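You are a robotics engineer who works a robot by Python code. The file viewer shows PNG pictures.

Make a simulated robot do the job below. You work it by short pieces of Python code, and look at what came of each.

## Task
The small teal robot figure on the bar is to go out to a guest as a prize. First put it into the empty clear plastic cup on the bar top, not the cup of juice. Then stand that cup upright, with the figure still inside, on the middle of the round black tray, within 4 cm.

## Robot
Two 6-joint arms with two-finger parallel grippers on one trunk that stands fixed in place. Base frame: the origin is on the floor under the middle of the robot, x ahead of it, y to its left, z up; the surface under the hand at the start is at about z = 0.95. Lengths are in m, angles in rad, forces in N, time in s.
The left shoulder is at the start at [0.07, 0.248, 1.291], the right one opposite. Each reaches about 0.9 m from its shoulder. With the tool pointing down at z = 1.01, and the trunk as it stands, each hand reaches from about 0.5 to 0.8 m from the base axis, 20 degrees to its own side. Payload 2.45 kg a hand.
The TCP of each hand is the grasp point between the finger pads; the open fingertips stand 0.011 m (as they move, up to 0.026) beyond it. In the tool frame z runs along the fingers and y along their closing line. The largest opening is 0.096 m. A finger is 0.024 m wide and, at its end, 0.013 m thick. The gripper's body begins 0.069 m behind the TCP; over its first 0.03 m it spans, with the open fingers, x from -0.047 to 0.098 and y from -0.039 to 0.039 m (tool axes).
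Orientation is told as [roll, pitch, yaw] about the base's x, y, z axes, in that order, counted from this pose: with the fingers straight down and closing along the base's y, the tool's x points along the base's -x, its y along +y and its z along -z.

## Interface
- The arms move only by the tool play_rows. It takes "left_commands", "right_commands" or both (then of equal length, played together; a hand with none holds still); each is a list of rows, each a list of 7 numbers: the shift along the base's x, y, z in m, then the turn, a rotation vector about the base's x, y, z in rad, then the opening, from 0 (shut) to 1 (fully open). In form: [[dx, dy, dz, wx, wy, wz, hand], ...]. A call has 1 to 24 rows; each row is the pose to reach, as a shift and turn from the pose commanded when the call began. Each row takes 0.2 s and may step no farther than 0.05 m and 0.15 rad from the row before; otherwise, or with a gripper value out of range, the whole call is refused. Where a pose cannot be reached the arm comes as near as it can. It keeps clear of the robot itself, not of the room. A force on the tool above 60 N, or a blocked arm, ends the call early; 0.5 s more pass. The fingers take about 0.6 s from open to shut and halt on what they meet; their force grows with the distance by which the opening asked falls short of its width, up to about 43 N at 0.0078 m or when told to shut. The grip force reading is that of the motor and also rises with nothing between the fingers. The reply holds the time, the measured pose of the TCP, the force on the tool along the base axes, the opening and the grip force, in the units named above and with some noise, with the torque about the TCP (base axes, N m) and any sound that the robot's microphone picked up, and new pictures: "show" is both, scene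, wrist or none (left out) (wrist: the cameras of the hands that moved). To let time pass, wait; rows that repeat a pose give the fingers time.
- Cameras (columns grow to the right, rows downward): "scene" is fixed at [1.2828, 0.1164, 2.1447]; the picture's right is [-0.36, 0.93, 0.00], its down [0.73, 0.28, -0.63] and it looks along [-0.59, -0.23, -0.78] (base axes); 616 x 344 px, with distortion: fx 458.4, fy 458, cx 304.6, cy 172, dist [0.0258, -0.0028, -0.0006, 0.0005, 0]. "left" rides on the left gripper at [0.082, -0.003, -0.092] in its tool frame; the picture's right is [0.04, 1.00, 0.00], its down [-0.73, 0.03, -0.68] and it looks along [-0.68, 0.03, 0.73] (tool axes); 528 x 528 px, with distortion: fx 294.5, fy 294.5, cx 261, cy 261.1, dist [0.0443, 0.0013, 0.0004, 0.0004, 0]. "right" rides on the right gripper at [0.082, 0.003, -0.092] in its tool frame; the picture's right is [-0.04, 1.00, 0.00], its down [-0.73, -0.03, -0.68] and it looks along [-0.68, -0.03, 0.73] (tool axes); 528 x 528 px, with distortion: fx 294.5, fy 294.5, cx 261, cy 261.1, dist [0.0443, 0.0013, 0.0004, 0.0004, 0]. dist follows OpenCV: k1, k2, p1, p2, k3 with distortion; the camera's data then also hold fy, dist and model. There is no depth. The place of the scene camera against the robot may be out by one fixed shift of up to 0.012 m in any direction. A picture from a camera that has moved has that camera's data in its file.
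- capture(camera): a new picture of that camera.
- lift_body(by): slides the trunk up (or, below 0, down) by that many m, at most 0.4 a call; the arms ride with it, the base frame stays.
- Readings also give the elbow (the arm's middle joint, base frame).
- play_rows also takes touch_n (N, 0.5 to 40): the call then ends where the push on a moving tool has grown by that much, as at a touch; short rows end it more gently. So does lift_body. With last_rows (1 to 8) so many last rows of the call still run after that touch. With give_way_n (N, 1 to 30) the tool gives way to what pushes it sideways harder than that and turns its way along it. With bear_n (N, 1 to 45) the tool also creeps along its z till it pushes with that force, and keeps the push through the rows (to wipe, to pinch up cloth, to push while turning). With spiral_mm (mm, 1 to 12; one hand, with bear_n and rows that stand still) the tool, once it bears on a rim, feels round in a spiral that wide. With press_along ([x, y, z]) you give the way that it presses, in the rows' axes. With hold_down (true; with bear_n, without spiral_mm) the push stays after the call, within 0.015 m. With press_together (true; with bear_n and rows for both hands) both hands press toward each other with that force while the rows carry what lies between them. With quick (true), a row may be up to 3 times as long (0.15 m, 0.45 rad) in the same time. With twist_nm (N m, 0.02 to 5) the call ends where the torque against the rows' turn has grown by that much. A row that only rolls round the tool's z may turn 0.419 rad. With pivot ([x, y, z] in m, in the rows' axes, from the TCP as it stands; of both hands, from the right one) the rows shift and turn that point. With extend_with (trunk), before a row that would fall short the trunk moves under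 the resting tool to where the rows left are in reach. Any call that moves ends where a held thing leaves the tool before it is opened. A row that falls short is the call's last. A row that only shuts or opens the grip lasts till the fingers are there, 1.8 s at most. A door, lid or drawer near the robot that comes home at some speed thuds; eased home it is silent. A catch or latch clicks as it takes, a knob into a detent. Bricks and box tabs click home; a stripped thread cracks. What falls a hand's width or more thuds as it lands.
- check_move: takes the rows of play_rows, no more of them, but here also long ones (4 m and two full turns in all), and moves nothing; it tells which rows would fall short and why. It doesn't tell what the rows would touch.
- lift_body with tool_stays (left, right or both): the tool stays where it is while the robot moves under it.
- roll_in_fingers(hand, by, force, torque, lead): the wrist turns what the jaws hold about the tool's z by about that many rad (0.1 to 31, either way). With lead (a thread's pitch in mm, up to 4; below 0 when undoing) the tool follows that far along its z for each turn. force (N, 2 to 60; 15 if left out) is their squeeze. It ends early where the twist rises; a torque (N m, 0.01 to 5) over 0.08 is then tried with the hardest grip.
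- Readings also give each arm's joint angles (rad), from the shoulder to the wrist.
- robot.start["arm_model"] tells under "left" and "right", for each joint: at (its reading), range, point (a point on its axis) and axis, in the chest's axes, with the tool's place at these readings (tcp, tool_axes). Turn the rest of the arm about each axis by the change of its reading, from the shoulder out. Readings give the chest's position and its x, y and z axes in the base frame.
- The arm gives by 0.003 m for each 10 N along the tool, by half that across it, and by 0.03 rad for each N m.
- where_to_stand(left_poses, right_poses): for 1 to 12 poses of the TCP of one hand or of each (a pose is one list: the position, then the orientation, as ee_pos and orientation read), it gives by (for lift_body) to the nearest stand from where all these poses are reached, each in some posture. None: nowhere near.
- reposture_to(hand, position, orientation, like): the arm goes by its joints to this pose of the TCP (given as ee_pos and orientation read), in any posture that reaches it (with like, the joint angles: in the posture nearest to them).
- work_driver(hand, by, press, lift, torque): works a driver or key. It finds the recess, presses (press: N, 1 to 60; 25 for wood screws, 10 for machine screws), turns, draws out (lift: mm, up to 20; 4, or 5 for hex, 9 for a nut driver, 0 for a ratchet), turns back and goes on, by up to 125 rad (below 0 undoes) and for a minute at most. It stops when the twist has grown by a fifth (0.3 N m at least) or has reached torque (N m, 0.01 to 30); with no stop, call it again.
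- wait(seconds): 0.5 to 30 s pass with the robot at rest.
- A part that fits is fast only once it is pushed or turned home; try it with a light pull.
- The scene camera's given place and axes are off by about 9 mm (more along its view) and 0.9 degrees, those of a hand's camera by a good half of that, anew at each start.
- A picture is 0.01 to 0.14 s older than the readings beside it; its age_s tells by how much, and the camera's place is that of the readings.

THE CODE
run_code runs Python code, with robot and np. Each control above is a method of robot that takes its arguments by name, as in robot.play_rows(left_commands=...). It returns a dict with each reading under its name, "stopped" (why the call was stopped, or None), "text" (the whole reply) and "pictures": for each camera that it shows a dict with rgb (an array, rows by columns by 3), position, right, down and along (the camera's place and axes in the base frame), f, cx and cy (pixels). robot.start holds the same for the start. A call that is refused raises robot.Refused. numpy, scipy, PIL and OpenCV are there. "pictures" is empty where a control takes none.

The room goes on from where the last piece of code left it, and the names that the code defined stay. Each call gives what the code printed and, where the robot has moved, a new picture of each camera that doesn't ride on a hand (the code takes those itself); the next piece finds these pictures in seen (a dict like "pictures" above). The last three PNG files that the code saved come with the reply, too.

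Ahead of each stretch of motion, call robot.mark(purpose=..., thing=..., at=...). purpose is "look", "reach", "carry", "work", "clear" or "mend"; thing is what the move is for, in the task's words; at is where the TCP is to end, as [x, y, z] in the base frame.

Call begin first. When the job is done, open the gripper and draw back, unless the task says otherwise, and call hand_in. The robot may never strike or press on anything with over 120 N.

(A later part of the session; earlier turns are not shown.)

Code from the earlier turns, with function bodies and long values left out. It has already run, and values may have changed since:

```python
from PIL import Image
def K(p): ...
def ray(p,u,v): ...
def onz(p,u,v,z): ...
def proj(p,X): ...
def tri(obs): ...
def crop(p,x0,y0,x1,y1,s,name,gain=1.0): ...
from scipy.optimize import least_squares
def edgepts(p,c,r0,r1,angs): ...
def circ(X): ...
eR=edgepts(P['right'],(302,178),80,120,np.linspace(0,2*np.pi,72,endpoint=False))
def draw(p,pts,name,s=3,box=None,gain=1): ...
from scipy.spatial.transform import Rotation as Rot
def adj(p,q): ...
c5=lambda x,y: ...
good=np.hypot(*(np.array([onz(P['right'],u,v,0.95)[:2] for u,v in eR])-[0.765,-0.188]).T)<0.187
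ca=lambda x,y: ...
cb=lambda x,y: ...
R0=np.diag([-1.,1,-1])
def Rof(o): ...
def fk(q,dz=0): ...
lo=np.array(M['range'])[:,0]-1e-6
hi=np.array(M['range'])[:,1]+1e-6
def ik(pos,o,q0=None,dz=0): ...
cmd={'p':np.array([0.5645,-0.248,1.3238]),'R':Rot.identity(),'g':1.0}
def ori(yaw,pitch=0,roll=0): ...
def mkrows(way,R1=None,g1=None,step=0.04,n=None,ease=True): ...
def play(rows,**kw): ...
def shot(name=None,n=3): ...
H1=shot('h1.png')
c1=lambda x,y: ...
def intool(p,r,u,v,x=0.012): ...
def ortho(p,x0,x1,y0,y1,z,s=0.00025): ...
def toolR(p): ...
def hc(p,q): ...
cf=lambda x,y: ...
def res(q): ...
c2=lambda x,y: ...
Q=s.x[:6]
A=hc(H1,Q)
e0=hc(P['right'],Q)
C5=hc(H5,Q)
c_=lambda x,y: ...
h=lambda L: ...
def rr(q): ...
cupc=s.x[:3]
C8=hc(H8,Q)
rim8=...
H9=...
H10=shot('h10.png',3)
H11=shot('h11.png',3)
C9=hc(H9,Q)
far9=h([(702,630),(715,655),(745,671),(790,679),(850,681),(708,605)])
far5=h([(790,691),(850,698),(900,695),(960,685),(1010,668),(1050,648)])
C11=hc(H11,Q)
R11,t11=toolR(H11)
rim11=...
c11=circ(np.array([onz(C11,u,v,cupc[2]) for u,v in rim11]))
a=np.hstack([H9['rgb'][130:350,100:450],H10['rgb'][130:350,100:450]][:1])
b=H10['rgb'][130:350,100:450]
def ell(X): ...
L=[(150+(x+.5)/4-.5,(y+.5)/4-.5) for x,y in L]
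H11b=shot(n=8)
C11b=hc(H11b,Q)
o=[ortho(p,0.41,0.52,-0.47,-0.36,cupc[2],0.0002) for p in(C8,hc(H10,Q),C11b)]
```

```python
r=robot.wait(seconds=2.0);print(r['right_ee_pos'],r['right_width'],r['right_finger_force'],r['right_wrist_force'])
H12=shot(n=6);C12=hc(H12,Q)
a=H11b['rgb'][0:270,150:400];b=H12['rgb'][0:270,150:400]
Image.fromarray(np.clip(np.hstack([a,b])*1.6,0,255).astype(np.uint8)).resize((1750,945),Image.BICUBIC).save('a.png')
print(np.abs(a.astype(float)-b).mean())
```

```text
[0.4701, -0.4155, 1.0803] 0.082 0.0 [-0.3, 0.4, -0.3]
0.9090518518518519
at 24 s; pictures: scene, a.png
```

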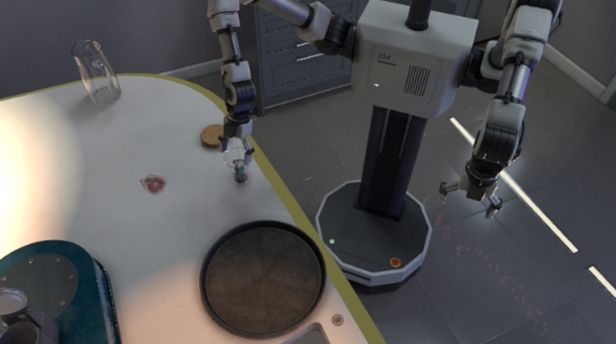

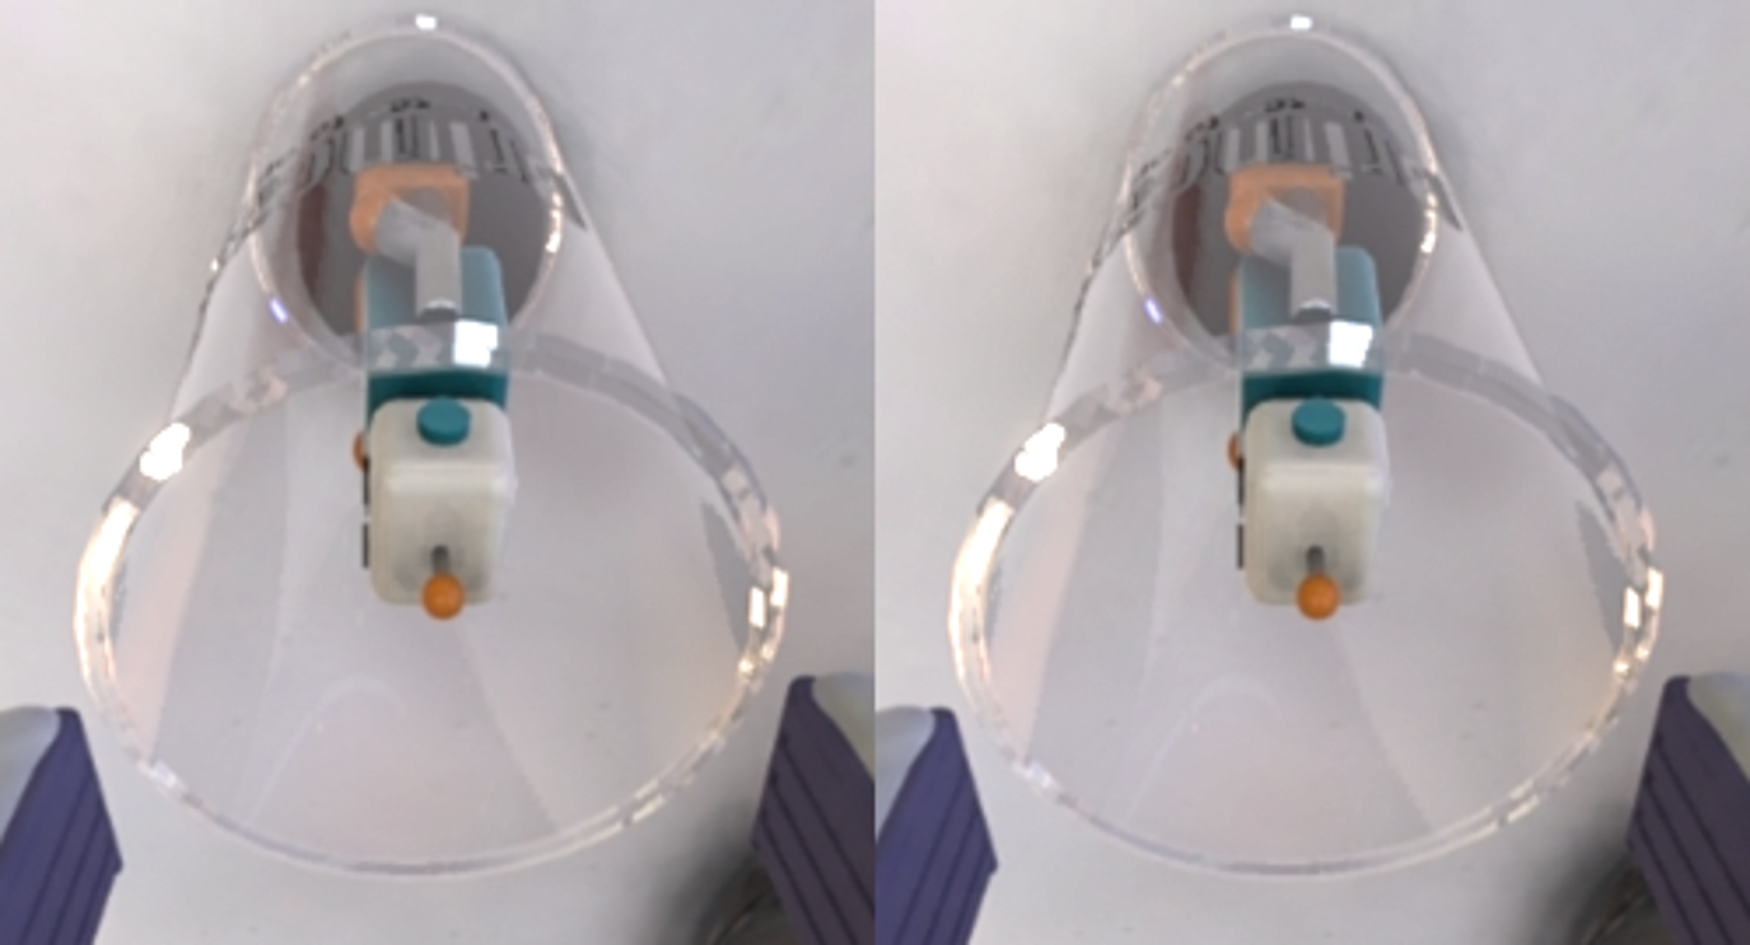

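```python
qn=np.array(r['right_joint angles'])
def path_ik(ps,q):
    out=[]
    for p_,o_ in ps:
        q,e=ik(np.array(p_),o_,q0=np.clip(q,lo+1e-7,hi-1e-7));out.append((q,e))
    return out
cc=np.array([0.467,-0.4135])
for yaw in(-1.4,-0.9,-0.2,0.5,0.9,1.3):
    hd=np.array([np.cos(yaw),np.sin(yaw)]);g=np.r_[cc-0.012*hd,1.01];pg=np.r_[cc-0.07*hd,1.04]
    ps=[(cmd['p']+(pg-cmd['p'])*k,[0,-0.28-0.59*k,-0.2+(yaw+0.2)*k]) for k in np.linspace(0.2,1,5)]+[(g,[0,-.87,yaw])]
    o_=path_ik(ps,qn);print(yaw,'pre',o_[-2][0].round(2),round(o_[-2][1],4),'grip',o_[-1][0].round(2),round(o_[-1][1],4))
    q,e=ik(np.array([0.755,-0.2,1.02]),[0,-.87,yaw],q0=o_[-1][0]);print('    tray',q.round(2),round(e,4))
# wall silhouette in the picture before the dent
crop(H9,140,20,410,240,5,'a.png',1.7)
```

```text
-1.4 pre [ 2.21 -0.26  0.    2.14 -1.42 -0.72  3.  ] 0.0079 grip [ 2.11 -0.    0.    2.06 -1.63 -0.85  3.  ] 0.0141
    tray [ 1.5  -0.3   0.    0.28 -0.9  -1.41  1.92] 0.0088
-0.9 pre [ 2.3   0.01  0.    2.39 -2.14 -0.79  3.  ] 0.0507 grip [ 2.18  0.28  0.    2.31 -2.4  -1.    3.  ] 0.0305
    tray [ 1.84 -0.31  0.    1.05 -1.16 -0.8   2.08] 0.0
-0.2 pre [ 2.65  1.68  0.    2.51 -2.86 -1.1   1.44] 0.035 grip [ 2.91  2.17  0.    2.43 -2.84 -1.28  0.91] 0.0
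    tray [ 2.97  2.57  0.    2.17 -2.69 -0.61  0.37] 0.2805
0.5 pre [ 2.76  1.57 -0.    2.21 -2.05 -0.63  0.34] 0.0848 grip [ 2.63  1.57 -0.    2.14 -2.19 -0.33  0.4 ] 0.0248
    tray [ 1.96  0.06 -0.    1.42 -1.05  0.46  0.61] 0.0
0.9 pre [ 2.75  1.57  0.    1.73 -0.69 -0.85 -1.33] 0.0494 grip [ 2.67  1.57  0.    1.92 -0.84 -0.52 -1.18] 0.0071
    tray [ 1.87  0.15  0.    1.18 -1.78  0.7   0.98] 0.0
1.3 pre [ 2.96  1.71  0.    1.63 -0.84 -1.19 -1.49] 0.0052 grip [ 2.97  1.84  0.    1.78 -1.03 -1.06 -1.34] 0.0211
    tray [ 2.97  2.57  0.    2.09 -1.93 -0.63 -0.94] 0.2974
at 24 s; pictures: a.png
```

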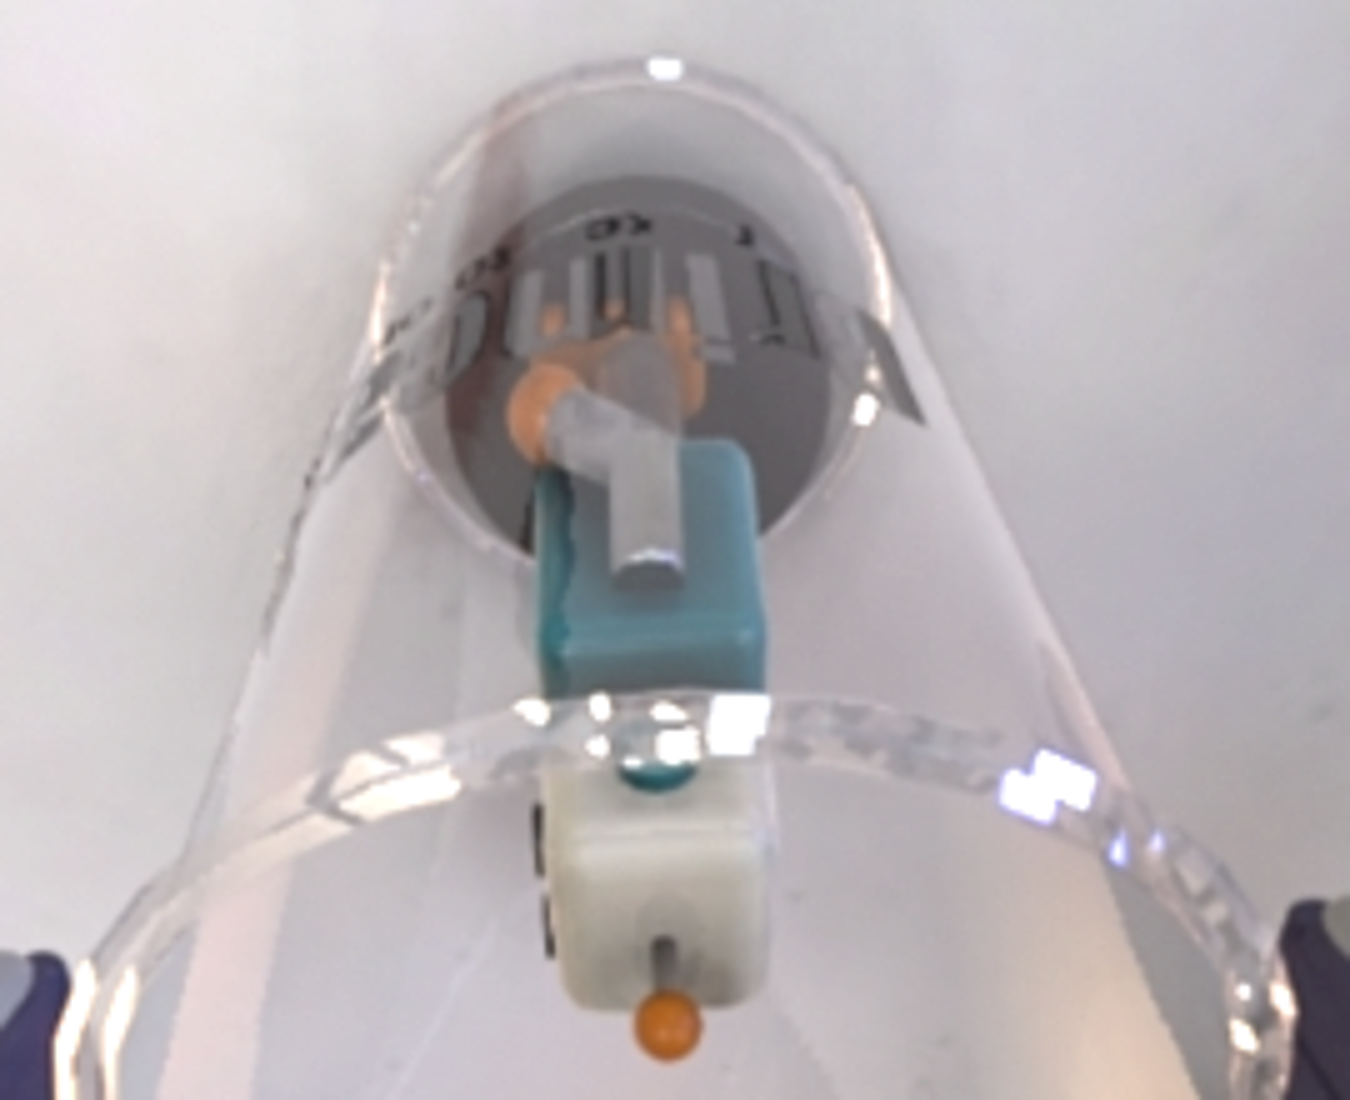

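```python
# taper
c9=lambda x,y:(140+(x+.5)/5-.5,20+(y+.5)/5-.5)
for x,y in[(362,340),(305,485),(262,640),(222,750),(185,850),(905,310),(960,440),(1040,620),(1120,800)]:
    d=ray(C9,*c9(x,y));p0=C9['position'];best=[]
    t=np.linspace(0.03,0.25,2000);X=p0+t[:,None]*d
    rad=np.hypot(X[:,0]-0.4646,X[:,1]+0.4152);f=rad-0.125*(X[:,2]-0.954);i=f.argmin()
    print((x,y),'z',X[i,2].round(3),'r',rad[i].round(4))
crop(H1,80,180,250,440,5,'a.png',1.8)
def cont(q0,ps,dz=0):
    q=q0.copy();worst=0;L=0
    for p_,o_ in ps:
        q1,e=ik(np.array(p_),o_,q0=np.clip(q,lo+1e-7,hi-1e-7),dz=dz);worst=max(worst,e);L+=np.abs(q1-q).max();q=q1
    return q,worst,L
for th in(0.65,0.8):
  for yaw in(-1.6,-1.2,-0.8,-0.4,0,0.3):
    hd=np.array([np.cos(yaw),np.sin(yaw)]);g=np.r_[cc-0.012*hd,1.01];pg=np.r_[cc-0.04*hd,1.055]
    ps=[(cmd['p']+(pg-cmd['p'])*k,[0,-0.28-(th-.28)*k,-0.2+(yaw+0.2)*k]) for k in np.linspace(0.25,1,4)]
    q,w,L=cont(qn,ps);q2,w2,L2=cont(q,[(g,[0,-th,yaw])])
    qf,e=ik(g,[0,-th,yaw],q0=np.array([2.3,0.5,0,2.2,0.5,0.6,0]))
    print(th,yaw,q.round(2),round(w,3),q2.round(2),round(w2,3),'| flip',qf.round(2),round(e,3))
```

```text
(362, 340) z 0.972 r 0.0298
(305, 485) z 0.997 r 0.0334
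(262, 640) z 1.018 r 0.035
(222, 750) z 1.031 r 0.0367
(185, 850) z 1.042 r 0.038
(905, 310) z 0.974 r 0.03
(960, 440) z 0.996 r 0.0322
(1040, 620) z 1.021 r 0.035
(1120, 800) z 1.042 r 0.0371
0.65 -1.6 [ 2.29  0.    0.    2.07 -1.27 -0.69  2.79] 0.0 [ 2.18  0.11  0.    2.03 -1.47 -0.71  2.92] 0.0 | flip [ 2.18  0.11  0.    2.03  1.68  0.71 -0.22] 0.0
0.65 -1.2 [ 2.34  0.06  0.    2.28 -1.87 -0.66  3.  ] 0.004 [ 2.21  0.18  0.    2.19 -1.98 -0.73  3.  ] 0.007 | flip [ 2.2   0.18  0.    2.21  1.1   0.75 -0.05] 0.0
0.65 -0.8 [ 2.37  0.31  0.    2.46 -2.44 -0.88  2.99] 0.0 [ 2.23  0.38  0.    2.34 -2.52 -0.9   2.98] 0.0 | flip [ 2.23  0.38  0.    2.34  0.62  0.9  -0.16] 0.0
0.65 -0.4 [ 2.47  0.81  0.    2.51 -2.67 -0.96  2.35] 0.004 [ 2.29  0.73  0.    2.39 -2.83 -0.93  2.52] 0.0 | flip [ 2.29  0.73  0.    2.39  0.31  0.93 -0.62] 0.0
0.65 0 [ 2.85  1.57  0.    2.46 -2.38 -1.08  1.13] 0.011 [ 2.96  1.95  0.    2.35 -2.41 -1.21  0.77] 0.001 | flip [ 2.47  1.17  0.    2.35  0.35  0.71 -1.43] 0.0
0.65 0.3 [ 2.9   1.57  0.    2.33 -2.1  -0.94  0.64] 0.033 [ 2.75  1.59  0.    2.25 -2.23 -0.72  0.64] 0.003 | flip [ 2.7   1.52  0.    2.25  0.87  0.65 -2.42] 0.003
0.8 -1.6 [ 2.24 -0.09  0.    2.05 -1.28 -0.78  2.87] 0.0 [ 2.12  0.02  0.    2.01 -1.45 -0.82  2.99] 0.001 | flip [ 2.12  0.02  0.    2.01  1.68  0.82 -0.15] 0.0
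0.8 -1.2 [ 2.3  -0.04  0.    2.25 -1.79 -0.73  3.  ] 0.016 [ 2.16  0.08  0.    2.16 -1.89 -0.81  3.  ] 0.02 | flip [2.14 0.08 0.   2.22 1.09 0.87 0.08] 0.0
0.8 -0.8 [ 2.33  0.32  0.    2.49 -2.5  -1.02  3.  ] 0.017 [ 2.19  0.37  0.    2.37 -2.57 -1.04  3.  ] 0.016 | flip [2.14 0.3  0.   2.38 0.57 1.1  0.  ] 0.0
0.8 -0.4 [ 2.38  0.78  0.    2.51 -2.85 -1.09  2.49] 0.018 [ 2.22  0.61  0.    2.42 -2.86 -1.09  2.68] 0.017 | flip [ 2.2   0.71  0.    2.44  0.14  1.15 -0.48] 0.0
0.8 0 [ 2.74  1.57  0.    2.51 -2.69 -1.05  1.31] 0.02 [ 2.79  1.85  0.    2.38 -2.65 -0.99  0.99] 0.0 | flip [ 2.44  1.29  0.    2.38  0.09  0.79 -1.36] 0.0
0.8 0.3 [ 2.81  1.57  0.    2.38 -2.39 -0.85  0.85] 0.048 [ 2.65  1.58  0.    2.27 -2.54 -0.59  0.89] 0.015 | flip [ 2.64  1.57  0.    2.27  0.58  0.58 -2.23] 0.015
at 24 s; pictures: a.png
```

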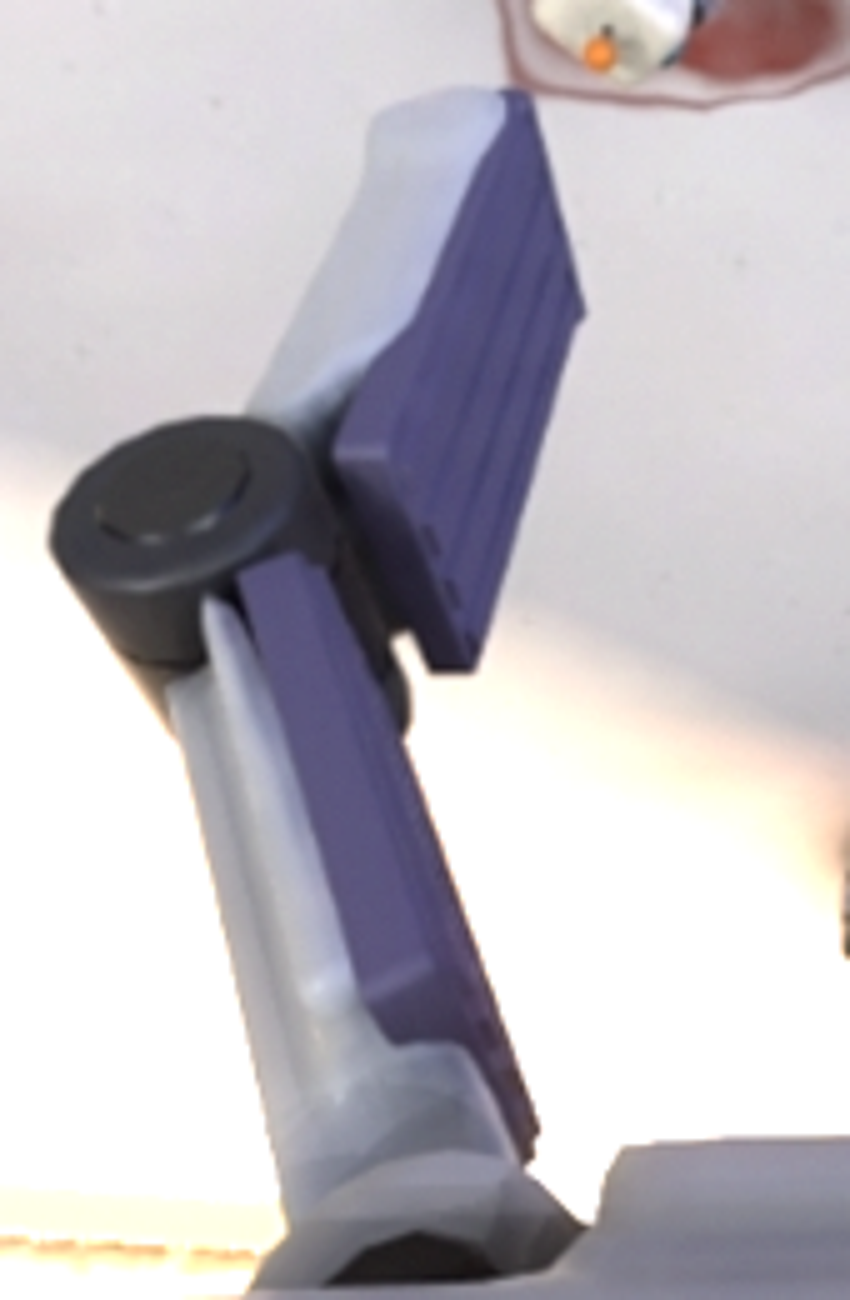

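```python
RA,tA=toolR(H1)
def it(x,y,xt):
    o_=RA.T@(A['position']-tA);d=RA.T@ray(A,80+(x+.5)/5-.5,180+(y+.5)/5-.5);return (o_+d*(xt-o_[0])/d[0]).round(4)
print('tip near',it(530,95,.012),'tip far',it(585,315,-.012),'padtop near',it(388,460,.012),'padtop far',it(475,670,-.012))
for xt in(0.010,0.012,0.014):print('link',it(330,575,xt),it(432,965,xt),'far end',it(538,1135,-xt))
rw=lambda z:0.0275+0.115*(z-0.954)
def clear(th,zt_,dl,half=0.036):
    # cup surface in tool frame; returns contact and the clearances
    zs=np.r_[np.arange(0.954,1.0585,0.0005)];an=np.linspace(0,np.pi,181)
    Z,AN=np.meshgrid(zs,an);Rr=np.where(Z>1.054,0.0435,rw(Z))
    u=dl+Rr*np.cos(AN);y=Rr*np.sin(AN);hg=Z-zt_
    zt=u*np.sin(th)-hg*np.cos(th);xt=-u*np.cos(th)-hg*np.sin(th)
    pad=(abs(xt)<=0.012)&(zt<=0.016)&(zt>=-0.027);i=np.argmax(np.where(pad,y,0));hw=y.ravel()[i]
    link=(abs(xt)<=0.014)&(zt<-0.027)
    yl=np.interp(zt,[-0.075,-0.063,-0.033],[0.016,0.022,hw+0.003])
    lc=np.min((yl-y)[link]) if link.any() else 1
    body=np.min(zt[xt>-0.05])+0.069
    return dict(gap=round(2*hw,4),cz=round(Z.ravel()[i],3),czt=round(zt.ravel()[i],3),link=round(lc,4),body=round(body,4),cam=round(zt_+0.069*np.cos(th)-0.098*np.sin(th),3))
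for th in(0.6,0.7,0.8):
    for z_ in(1.005,1.012,1.02):
        for dl in(0.008,0.013):print(th,z_,dl,{k:float(v) for k,v in clear(th,z_,dl).items()})
for th in(0.7,0.8):
  for yaw in(-2.1,-1.9,-1.75,-1.6):
    hd=np.array([np.cos(yaw),np.sin(yaw)]);g=np.r_[cc-0.012*hd,1.01];pg=np.r_[cc-0.05*hd,1.055]
    ps=[(cmd['p']+(pg-cmd['p'])*k,[0,-0.28-(th-.28)*k,-0.2+(yaw+0.2)*k]) for k in np.linspace(0.25,1,4)]
    q,w,L=cont(qn,ps);q2,w2,L2=cont(q,[(g,[0,-th,yaw])]);print(th,yaw,q.round(2),round(w,3),q2.round(2),round(w2,3))
```

```text
tip near [ 0.012  -0.0351  0.0132] tip far [-0.012  -0.0355  0.0144] padtop near [ 0.012  -0.0362 -0.0283] padtop far [-0.012  -0.0373 -0.0259]
link [ 0.01   -0.0383 -0.0355] [ 0.01   -0.0269 -0.0592] far end [-0.01   -0.0263 -0.059 ]
link [ 0.012  -0.0372 -0.0373] [ 0.012  -0.0261 -0.0602] far end [-0.012  -0.0268 -0.0582]
link [ 0.014  -0.0361 -0.039 ] [ 0.014  -0.0254 -0.0612] far end [-0.014  -0.0274 -0.0574]
0.6 1.005 0.008 {'gap': 0.0699, 'cz': 1.023, 'czt': -0.014, 'link': -0.0074, 'body': 0.0048, 'cam': 1.007}
0.6 1.005 0.013 {'gap': 0.0682, 'cz': 1.016, 'czt': -0.005, 'link': -0.0031, 'body': 0.0076, 'cam': 1.007}
0.6 1.012 0.008 {'gap': 0.0715, 'cz': 1.03, 'czt': -0.014, 'link': -0.0059, 'body': 0.0106, 'cam': 1.014}
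0.6 1.012 0.013 {'gap': 0.0698, 'cz': 1.024, 'czt': -0.006, 'link': -0.0028, 'body': 0.0134, 'cam': 1.014}
0.6 1.02 0.008 {'gap': 0.0734, 'cz': 1.039, 'czt': -0.015, 'link': -0.0025, 'body': 0.0172, 'cam': 1.022}
0.6 1.02 0.013 {'gap': 0.0717, 'cz': 1.03, 'czt': -0.005, 'link': -0.0007, 'body': 0.02, 'cam': 1.022}
0.7 1.005 0.008 {'gap': 0.0694, 'cz': 1.02, 'czt': -0.01, 'link': -0.0027, 'body': 0.0052, 'cam': 0.995}
0.7 1.005 0.013 {'gap': 0.0681, 'cz': 1.014, 'czt': -0.002, 'link': 0.0033, 'body': 0.0084, 'cam': 0.995}
0.7 1.012 0.008 {'gap': 0.0711, 'cz': 1.027, 'czt': -0.01, 'link': -0.0028, 'body': 0.0106, 'cam': 1.002}
0.7 1.012 0.013 {'gap': 0.0697, 'cz': 1.021, 'czt': -0.002, 'link': 0.0013, 'body': 0.0138, 'cam': 1.002}
0.7 1.02 0.008 {'gap': 0.0729, 'cz': 1.035, 'czt': -0.01, 'link': -0.0012, 'body': 0.0167, 'cam': 1.01}
0.7 1.02 0.013 {'gap': 0.0715, 'cz': 1.029, 'czt': -0.002, 'link': 0.0017, 'body': 0.0199, 'cam': 1.01}
0.8 1.005 0.008 {'gap': 0.0692, 'cz': 1.018, 'czt': -0.006, 'link': 0.0055, 'body': 0.0063, 'cam': 0.983}
0.8 1.005 0.013 {'gap': 0.0681, 'cz': 1.012, 'czt': 0.002, 'link': 0.0085, 'body': 0.0098, 'cam': 0.983}
0.8 1.012 0.008 {'gap': 0.0708, 'cz': 1.024, 'czt': -0.006, 'link': 0.0013, 'body': 0.0111, 'cam': 0.99}
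0.8 1.012 0.013 {'gap': 0.0697, 'cz': 1.019, 'czt': 0.002, 'link': 0.0075, 'body': 0.0147, 'cam': 0.99}
0.8 1.02 0.008 {'gap': 0.0727, 'cz': 1.032, 'czt': -0.005, 'link': 0.0012, 'body': 0.0167, 'cam': 0.998}
0.8 1.02 0.013 {'gap': 0.0715, 'cz': 1.027, 'czt': 0.002, 'link': 0.0047, 'body': 0.0203, 'cam': 0.998}
0.7 -2.1 [ 2.18  0.02  0.    1.73 -0.75 -0.99  2.68] 0.0 [ 2.1   0.12  0.    1.77 -0.91 -0.92  2.79] 0.0
0.7 -1.9 [ 2.22 -0.02  0.    1.87 -0.9  -0.87  2.69] 0.0 [ 2.12  0.09  0.    1.87 -1.1  -0.84  2.83] 0.0
0.7 -1.75 [ 2.25 -0.05  0.    1.97 -1.04 -0.78  2.73] 0.0 [ 2.14  0.08  0.    1.95 -1.27 -0.78  2.88] 0.0
0.7 -1.6 [ 2.28 -0.07  0.    2.07 -1.23 -0.7   2.81] 0.0 [ 2.16  0.08  0.    2.03 -1.47 -0.75  2.95] 0.0
0.8 -2.1 [ 2.14 -0.02  0.    1.69 -0.76 -1.08  2.7 ] 0.0 [ 2.06  0.08  0.    1.72 -0.91 -1.01  2.81] 0.0
0.8 -1.9 [ 2.18 -0.07  0.    1.83 -0.91 -0.94  2.72] 0.0 [ 2.08  0.04  0.    1.84 -1.09 -0.91  2.85] 0.0
0.8 -1.75 [ 2.21 -0.1   0.    1.94 -1.05 -0.85  2.77] 0.0 [ 2.1   0.03  0.    1.93 -1.26 -0.85  2.91] 0.0
0.8 -1.6 [ 2.24 -0.13  0.    2.05 -1.23 -0.77  2.86] 0.0 [ 2.12  0.02  0.    2.01 -1.45 -0.82  2.99] 0.001
at 24 s; pictures: none, as the robot has not moved
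```

```python
th=0.8;yaw=-1.8;hd=np.array([np.cos(yaw),np.sin(yaw),0]);Rg=ori(yaw,-th);tz=Rg.as_matrix()@R0@[0,0,1]
cc3=np.array([0.467,-0.4138,0])
grasp=cc3-0.011*hd+[0,0,1.008];pre=grasp-0.075*tz
rows=mkrows([cc3-0.012*hd+[0,0,1.105],cc3-0.06*hd+[0,0,1.10],pre],Rg,1.0,n=15)
for i in range(15):rows[i][6]=min(1.0,0.86+0.05*(i+1))
fp=np.array([[x,s*y,z] for x in(-.013,.013) for s in(-1,1) for y,z in[(.041,.015),(.048,.012),(.061,.012),(.048,-.033),(.07,-.033),(.03,-.06)]]+[[x,y,-.069] for x in(-.047,0,.098) for y in(-.039,0,.039)])
for rw_ in rows:
    p_=cmd['p']+rw_[:3];R_=(Rot.from_rotvec(rw_[3:6])*cmd['R']).as_matrix()@R0;X=p_+fp@R_.T
    dr=np.hypot(X[:,0]-cc3[0],X[:,1]-cc3[1])-0.0435;dz=X[:,2]-1.06
    print(p_.round(3),'clear',np.min(np.hypot(np.maximum(dr,0),np.maximum(dz,0))).round(4))
def rel(p_,R_,g=1.0):return [*map(float,np.array(p_)-cmd['p']),*map(float,(R_*cmd['R'].inv()).as_rotvec()),g]
tray=np.array([0.761,-0.1945,0])
for yt in(-0.9,-0.6):
    ht=np.array([np.cos(yt),np.sin(yt),0]);end=tray-0.011*ht+[0,0,1.012]
    way=[(grasp,yaw),(grasp+[0.01,0.005,0.05],yaw)]+[(grasp+(end-grasp)*k+[0,0,0.05],yaw+(yt-yaw)*k) for k in(0.2,0.4,0.6,0.8,1)]+[(end,yt)]
    print(yt,robot.check_move(right_commands=rows+[rel(p_,ori(y_,-th)) for p_,y_ in way])['text'])
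    q=np.array([2.1,0.03,0,1.9,-1.2,-0.87,2.89])
    for p_,y_ in way:
        q,e=ik(p_,[0,-th,y_],q0=np.clip(q,lo+1e-7,hi-1e-7));print('  ',q.round(2),round(e,4))
```

```text
[ 0.47  -0.413  1.084] clear 0.0053
[ 0.47  -0.411  1.089] clear 0.0092
[ 0.47  -0.407  1.094] clear 0.0141
[ 0.47  -0.402  1.099] clear 0.0195
[ 0.472 -0.395  1.102] clear 0.0245
[ 0.473 -0.387  1.103] clear 0.0281
[ 0.475 -0.378  1.102] clear 0.0277
[ 0.477 -0.37   1.101] clear 0.0258
[ 0.479 -0.362  1.097] clear 0.022
[ 0.48  -0.357  1.091] clear 0.0193
[ 0.481 -0.354  1.083] clear 0.0196
[ 0.481 -0.353  1.076] clear 0.0169
[ 0.481 -0.352  1.07 ] clear 0.0139
[ 0.482 -0.351  1.064] clear 0.0148
[ 0.482 -0.351  1.06 ] clear 0.0174
-0.9 every row is in reach
   [ 2.09  0.04  0.    1.9  -1.21 -0.87  2.89] 0.0
   [ 2.21  0.02  0.    1.91 -1.11 -0.91  2.77] 0.0
   [ 2.19 -0.11  0.    1.82 -1.08 -0.85  2.64] 0.0
   [ 2.15 -0.21  0.    1.68 -1.03 -0.82  2.48] 0.0
   [ 2.1  -0.28  0.    1.51 -1.01 -0.81  2.32] 0.0
   [ 2.03 -0.31  0.    1.32 -0.99 -0.8   2.13] 0.0
   [ 1.93 -0.33  0.    1.07 -0.97 -0.79  1.91] 0.0
   [ 1.82 -0.32  0.    1.01 -1.04 -0.79  1.98] 0.0
-0.6 every row is in reach
   [ 2.09  0.04  0.    1.9  -1.21 -0.87  2.89] 0.0
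   [ 2.21  0.02  0.    1.91 -1.11 -0.91  2.77] 0.0
   [ 2.2  -0.11  0.    1.86 -1.15 -0.82  2.67] 0.0
   [ 2.18 -0.22  0.    1.76 -1.18 -0.74  2.53] 0.0
   [ 2.15 -0.27  0.    1.64 -1.23 -0.67  2.4 ] 0.0
   [ 2.1  -0.3   0.    1.5  -1.28 -0.59  2.24] 0.0
   [ 2.03 -0.3   0.    1.32 -1.28 -0.49  2.01] 0.0
   [ 1.92 -0.29  0.    1.26 -1.4  -0.51  2.14] 0.0
at 24 s; pictures: scene
```

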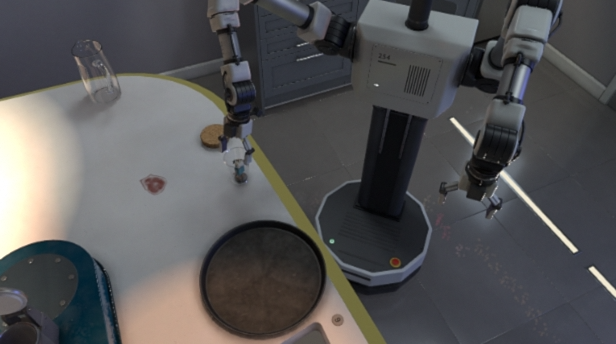

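```python
robot.mark(purpose='mend',thing='clear plastic cup with the figure',at=[float(x) for x in grasp])
r=play(rows)
H13=shot('h13.png',5)
```

```text
stopped None cmd [ 0.4817 -0.3507  1.0603]
time_s: 27.7
right_ee_pos: [0.4807, -0.3504, 1.0605]
right_orientation: [-0.001, -0.807, -1.799]
right_wrist_force: [-0.2, 0.2, 0.6]
right_torque: [-0.01, 0.0, 0.01]
right_width: 0.0959
right_finger_force: 0.0
right_joint angles: [2.224, -0.145, 0.0, 1.909, -0.934, -0.874, 2.724]
right_elbow: [0.3852, -0.1952, 1.4941]
right joints allow a turn about the tool's z of: [0.175, -5.585]
at 28 s; pictures: scene, h13.png
```

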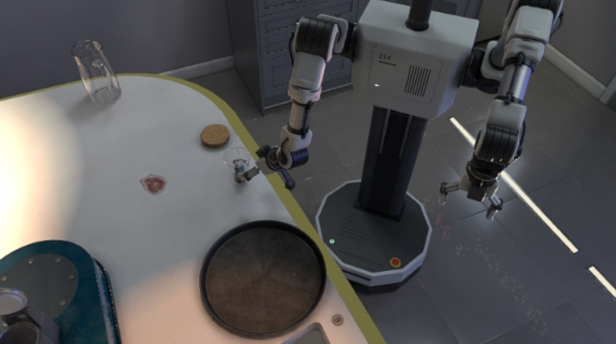

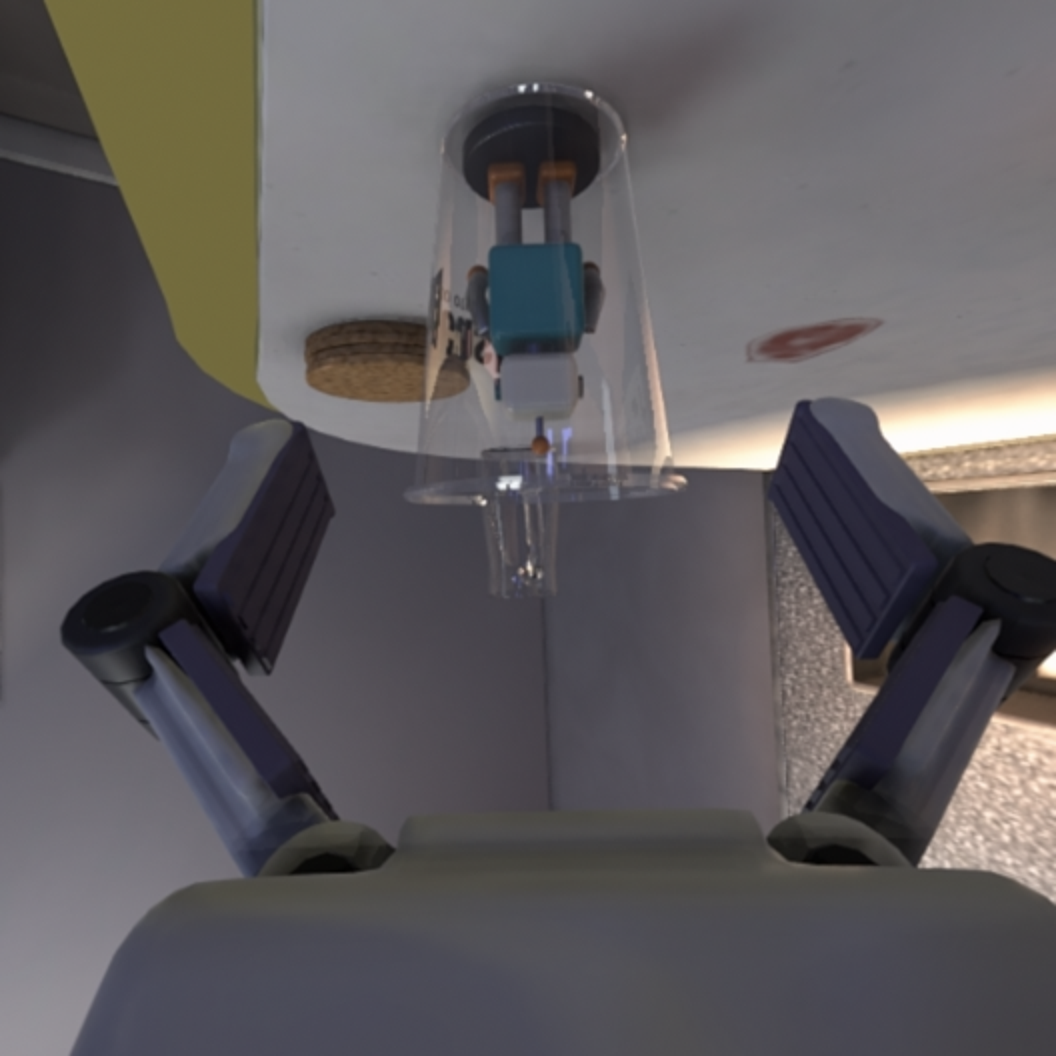

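```python
C13=hc(H13,Q);R13,t13=toolR(H13)
def plane(p,a,b):
    n=np.cross(ray(p,*a),ray(p,*b));n/=np.linalg.norm(n);return n,n@p['position']
def line_at(pls,y):
    A_=np.array([[n[0],n[2]] for n,d in pls]);b=np.array([d-n[1]*y for n,d in pls]);return np.linalg.lstsq(A_,b,rcond=None)[0].round(4)
inner=[plane(C5,*h([(672,0),(1055,262)])),plane(C13,*h([(257,10),(256,370)])),plane(e0,*h([(533,0),(690,172)]))]
outer=[plane(C5,*h([(962,0),(1055,77)])),plane(C13,*h([(45,0),(175,335)])),plane(e0,*h([(668,0),(1055,480)]))]
for y in(-0.4,-0.28):print(y,'inner x,z',line_at(inner,y),'outer',line_at(outer,y))
crop(H13,190,30,360,265,6,'a.png',1.7)
# cup axis from this view
lat=np.array([-hd[1],hd[0],0])
def atcup(u,v):
    d=ray(C13,u,v);p0=C13['position'];X=p0+d*((cc3-p0)@hd)/(d@hd);return (X-t13)@lat,X[2]
for a,b in[((404,494),(688,483)),((418,440),(668,430)),((429,320),(649,312)),((441,160),(628,150))]:
    (l1,z1),(l2,z2)=atcup(*h([a])[0]),atcup(*h([b])[0]);print('mid',round((l1+l2)/2,4),'w',round(abs(l2-l1),4),'z',round((z1+z2)/2,4))
print('bottom',circ(np.array([onz(C13,u,v,0.955) for u,v in h([(442,145),(455,112),(490,91),(530,83),(575,85),(610,102),(627,135)])])),t13)
```

```text
-0.4 inner x,z [0.3786 0.9358] outer [0.292  0.8507]
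-0.28 inner x,z [0.479  0.9183] outer [0.403 0.886]
mid 0.0002 w 0.0878 z 1.057
mid -0.0001 w 0.0774 z 1.0404
mid 0.0001 w 0.068 z 1.0037
mid 0.0005 w 0.0573 z 0.9548
bottom (array([ 0.46866956, -0.41234931,  0.02788892]), np.float64(0.00018206065465494956)) [ 0.48272072 -0.3502588   1.05947171]
at 28 s; pictures: a.png
```

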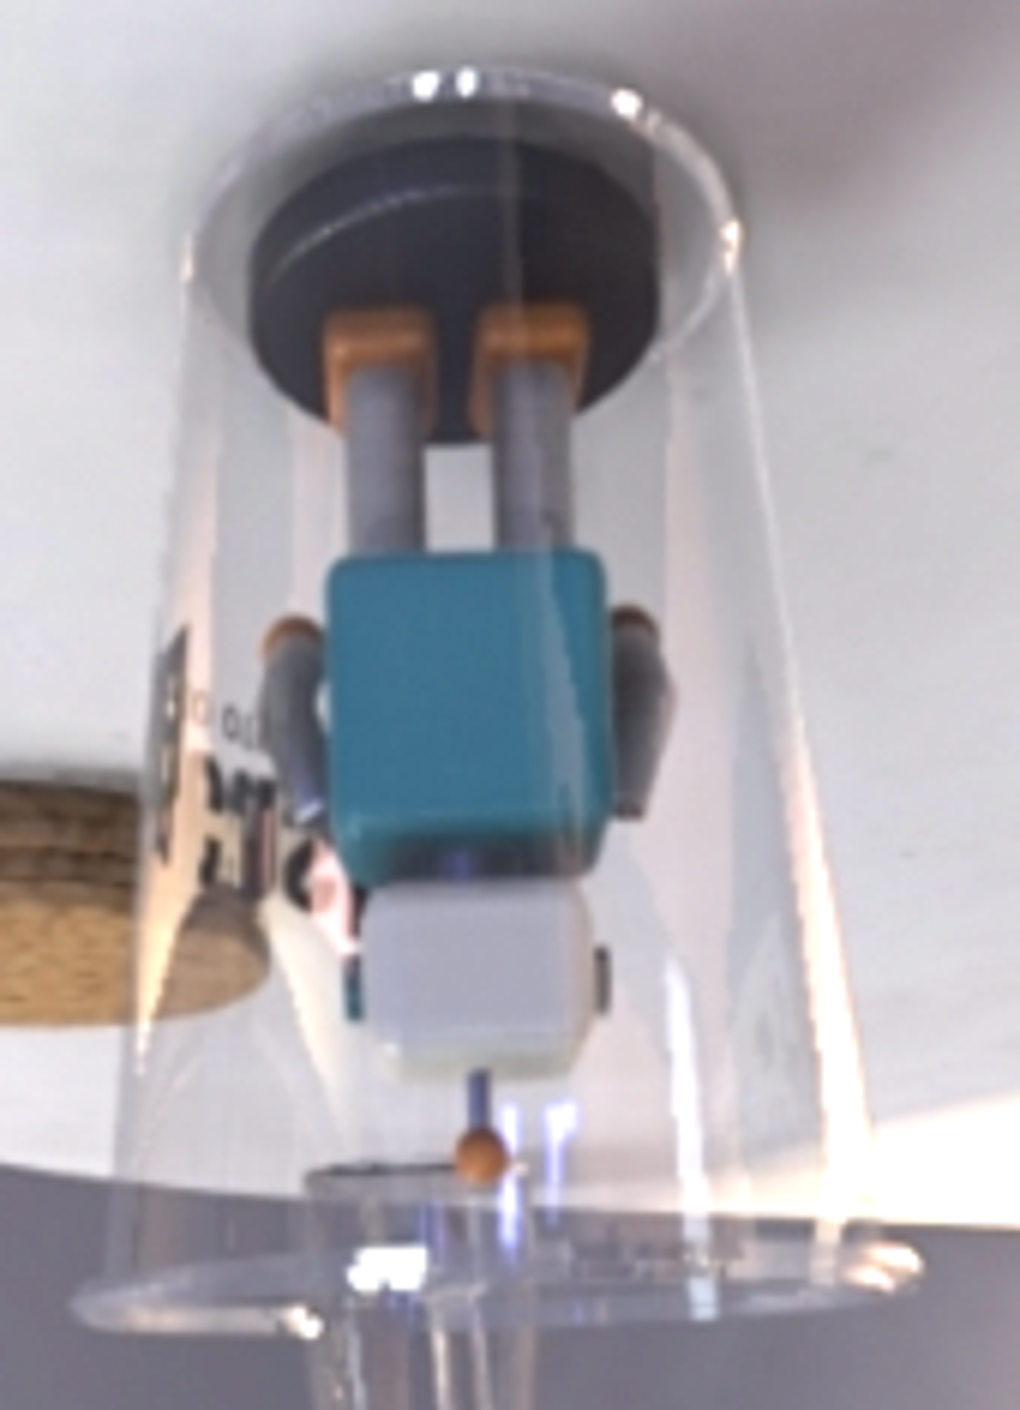

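```python
rows=mkrows([grasp],n=5)
for i,g in enumerate([1,1,1,0.96,0.9]):rows[i][6]=g
rows.append(rows[-1][:6]+[0.775])
r=play(rows)
H14=shot('h14.png',4)
```

```text
stopped None cmd [ 0.4695 -0.4031  1.008 ]
time_s: 30.0
right_ee_pos: [0.4698, -0.4017, 1.008]
right_orientation: [0.001, -0.797, -1.793]
right_wrist_force: [0.7, -0.5, -0.7]
right_torque: [-0.03, -0.03, -0.02]
right_width: 0.0747
right_finger_force: 0.1
right_joint angles: [2.101, 0.033, 0.0, 1.915, -1.22, -0.864, 2.909]
right_elbow: [0.411, -0.2589, 1.4538]
right joints allow a turn about the tool's z of: [0.0, -5.76]
at 30 s; pictures: scene, h14.png
```

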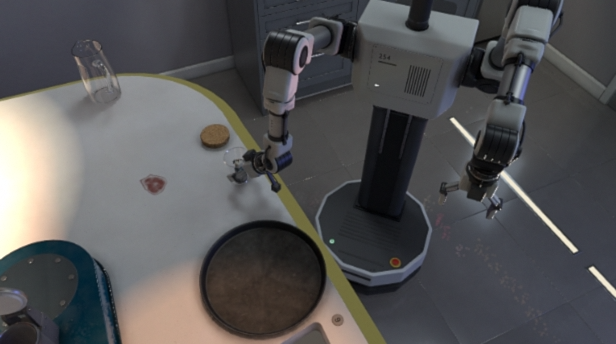

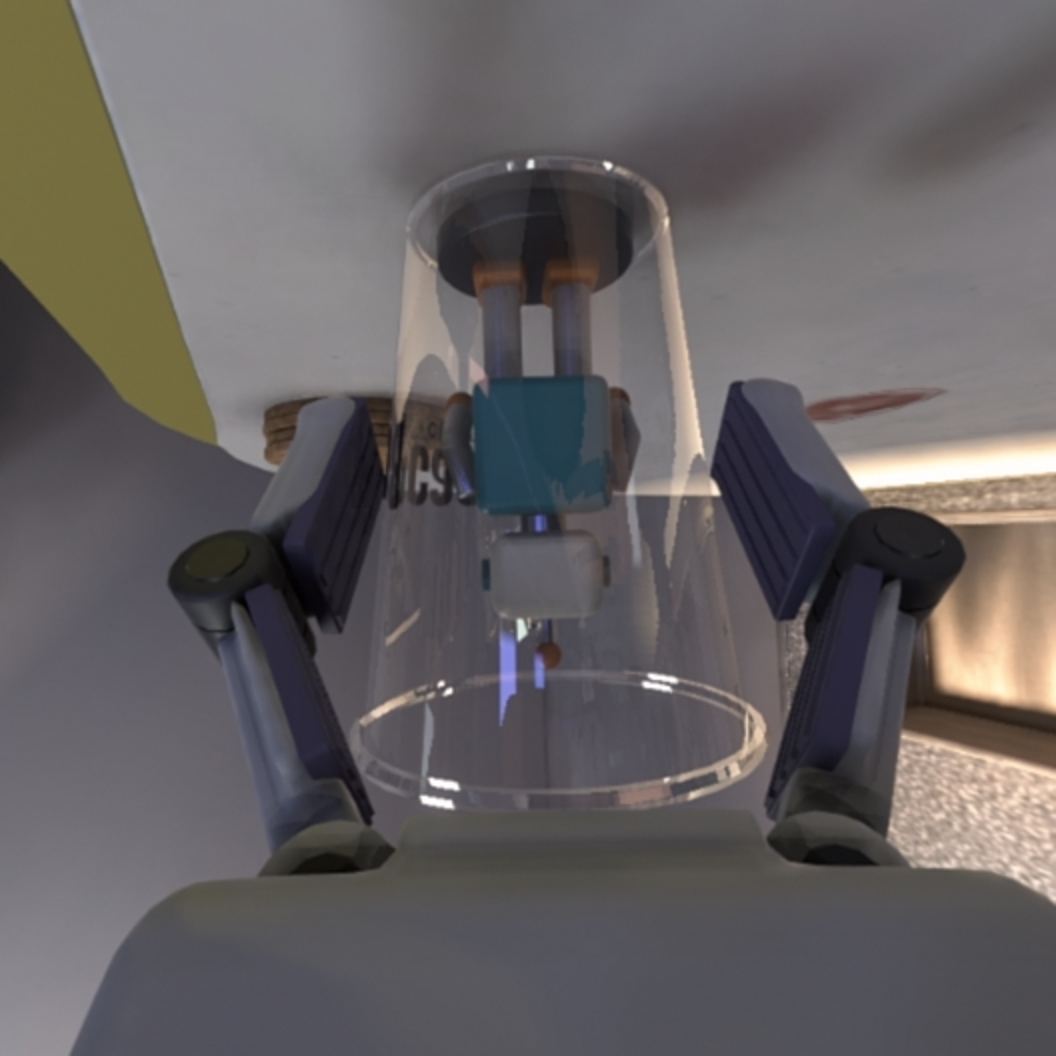

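```python
r=play([[0,0,0,0,0,0,0.71]])
H15=shot('h15.png',3)
```

```text
stopped None cmd [ 0.4695 -0.4031  1.008 ]
time_s: 30.6
right_ee_pos: [0.4692, -0.4009, 1.0083]
right_orientation: [0.005, -0.807, -1.798]
right_wrist_force: [-0.4, 0.7, 1.0]
right_mean force: [0.38, 0.02, 0.54]
right_torque: [-0.04, 0.01, 0.03]
right_width: 0.068
right_finger_force: 0.8
right_joint angles: [2.101, 0.026, 0.0, 1.918, -1.223, -0.867, 2.922]
right_elbow: [0.4094, -0.2569, 1.4529]
right joints allow a turn about the tool's z of: [0.0, -5.76]
at 31 s; pictures: scene, h15.png
```

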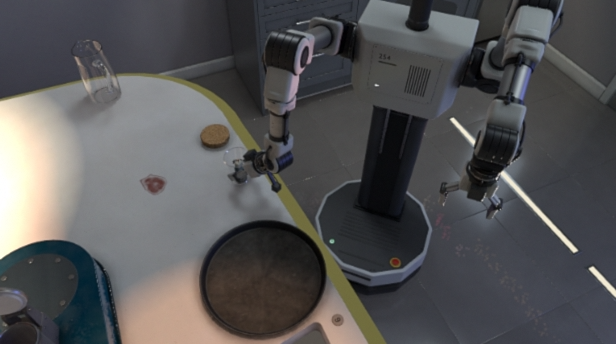

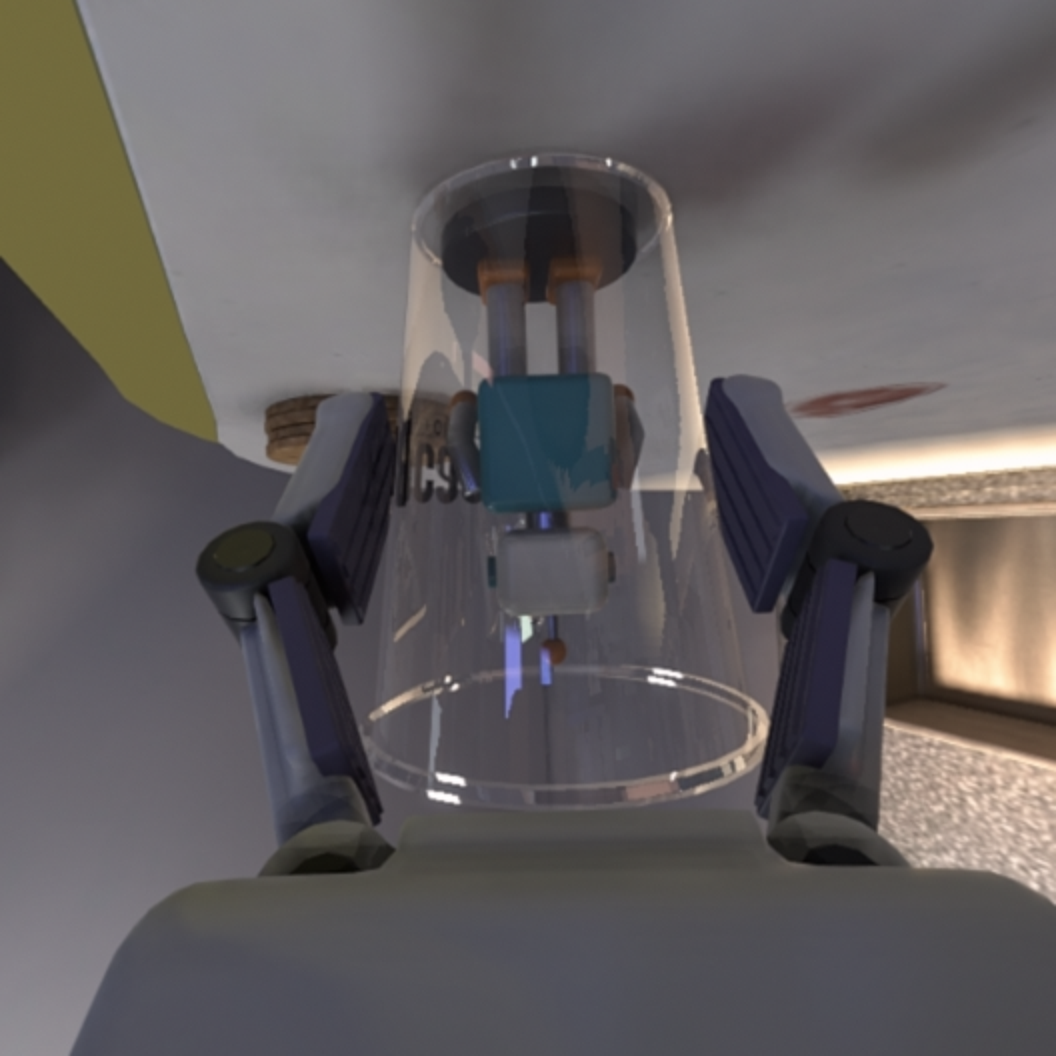

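```python
robot.mark(purpose='carry',thing='clear plastic cup with the figure',at=[0.753,-0.187,1.012])
r=play(mkrows([cmd['p']+[0,0,0.022]],n=3))
H16=shot('h16.png',2)
```

```text
stopped None cmd [ 0.4695 -0.4031  1.03  ]
time_s: 31.6
right_ee_pos: [0.4691, -0.4024, 1.0285]
right_orientation: [0.004, -0.805, -1.796]
right_wrist_force: [-0.1, 0.1, -0.7]
right_torque: [0.02, 0.02, -0.01]
right_width: 0.068
right_finger_force: 0.5
right_joint angles: [2.155, 0.03, 0.0, 1.943, -1.201, -0.88, 2.882]
right_elbow: [0.397, -0.2608, 1.4735]
right joints allow a turn about the tool's z of: [0.0, -5.76]
at 32 s; pictures: scene, h16.png
```

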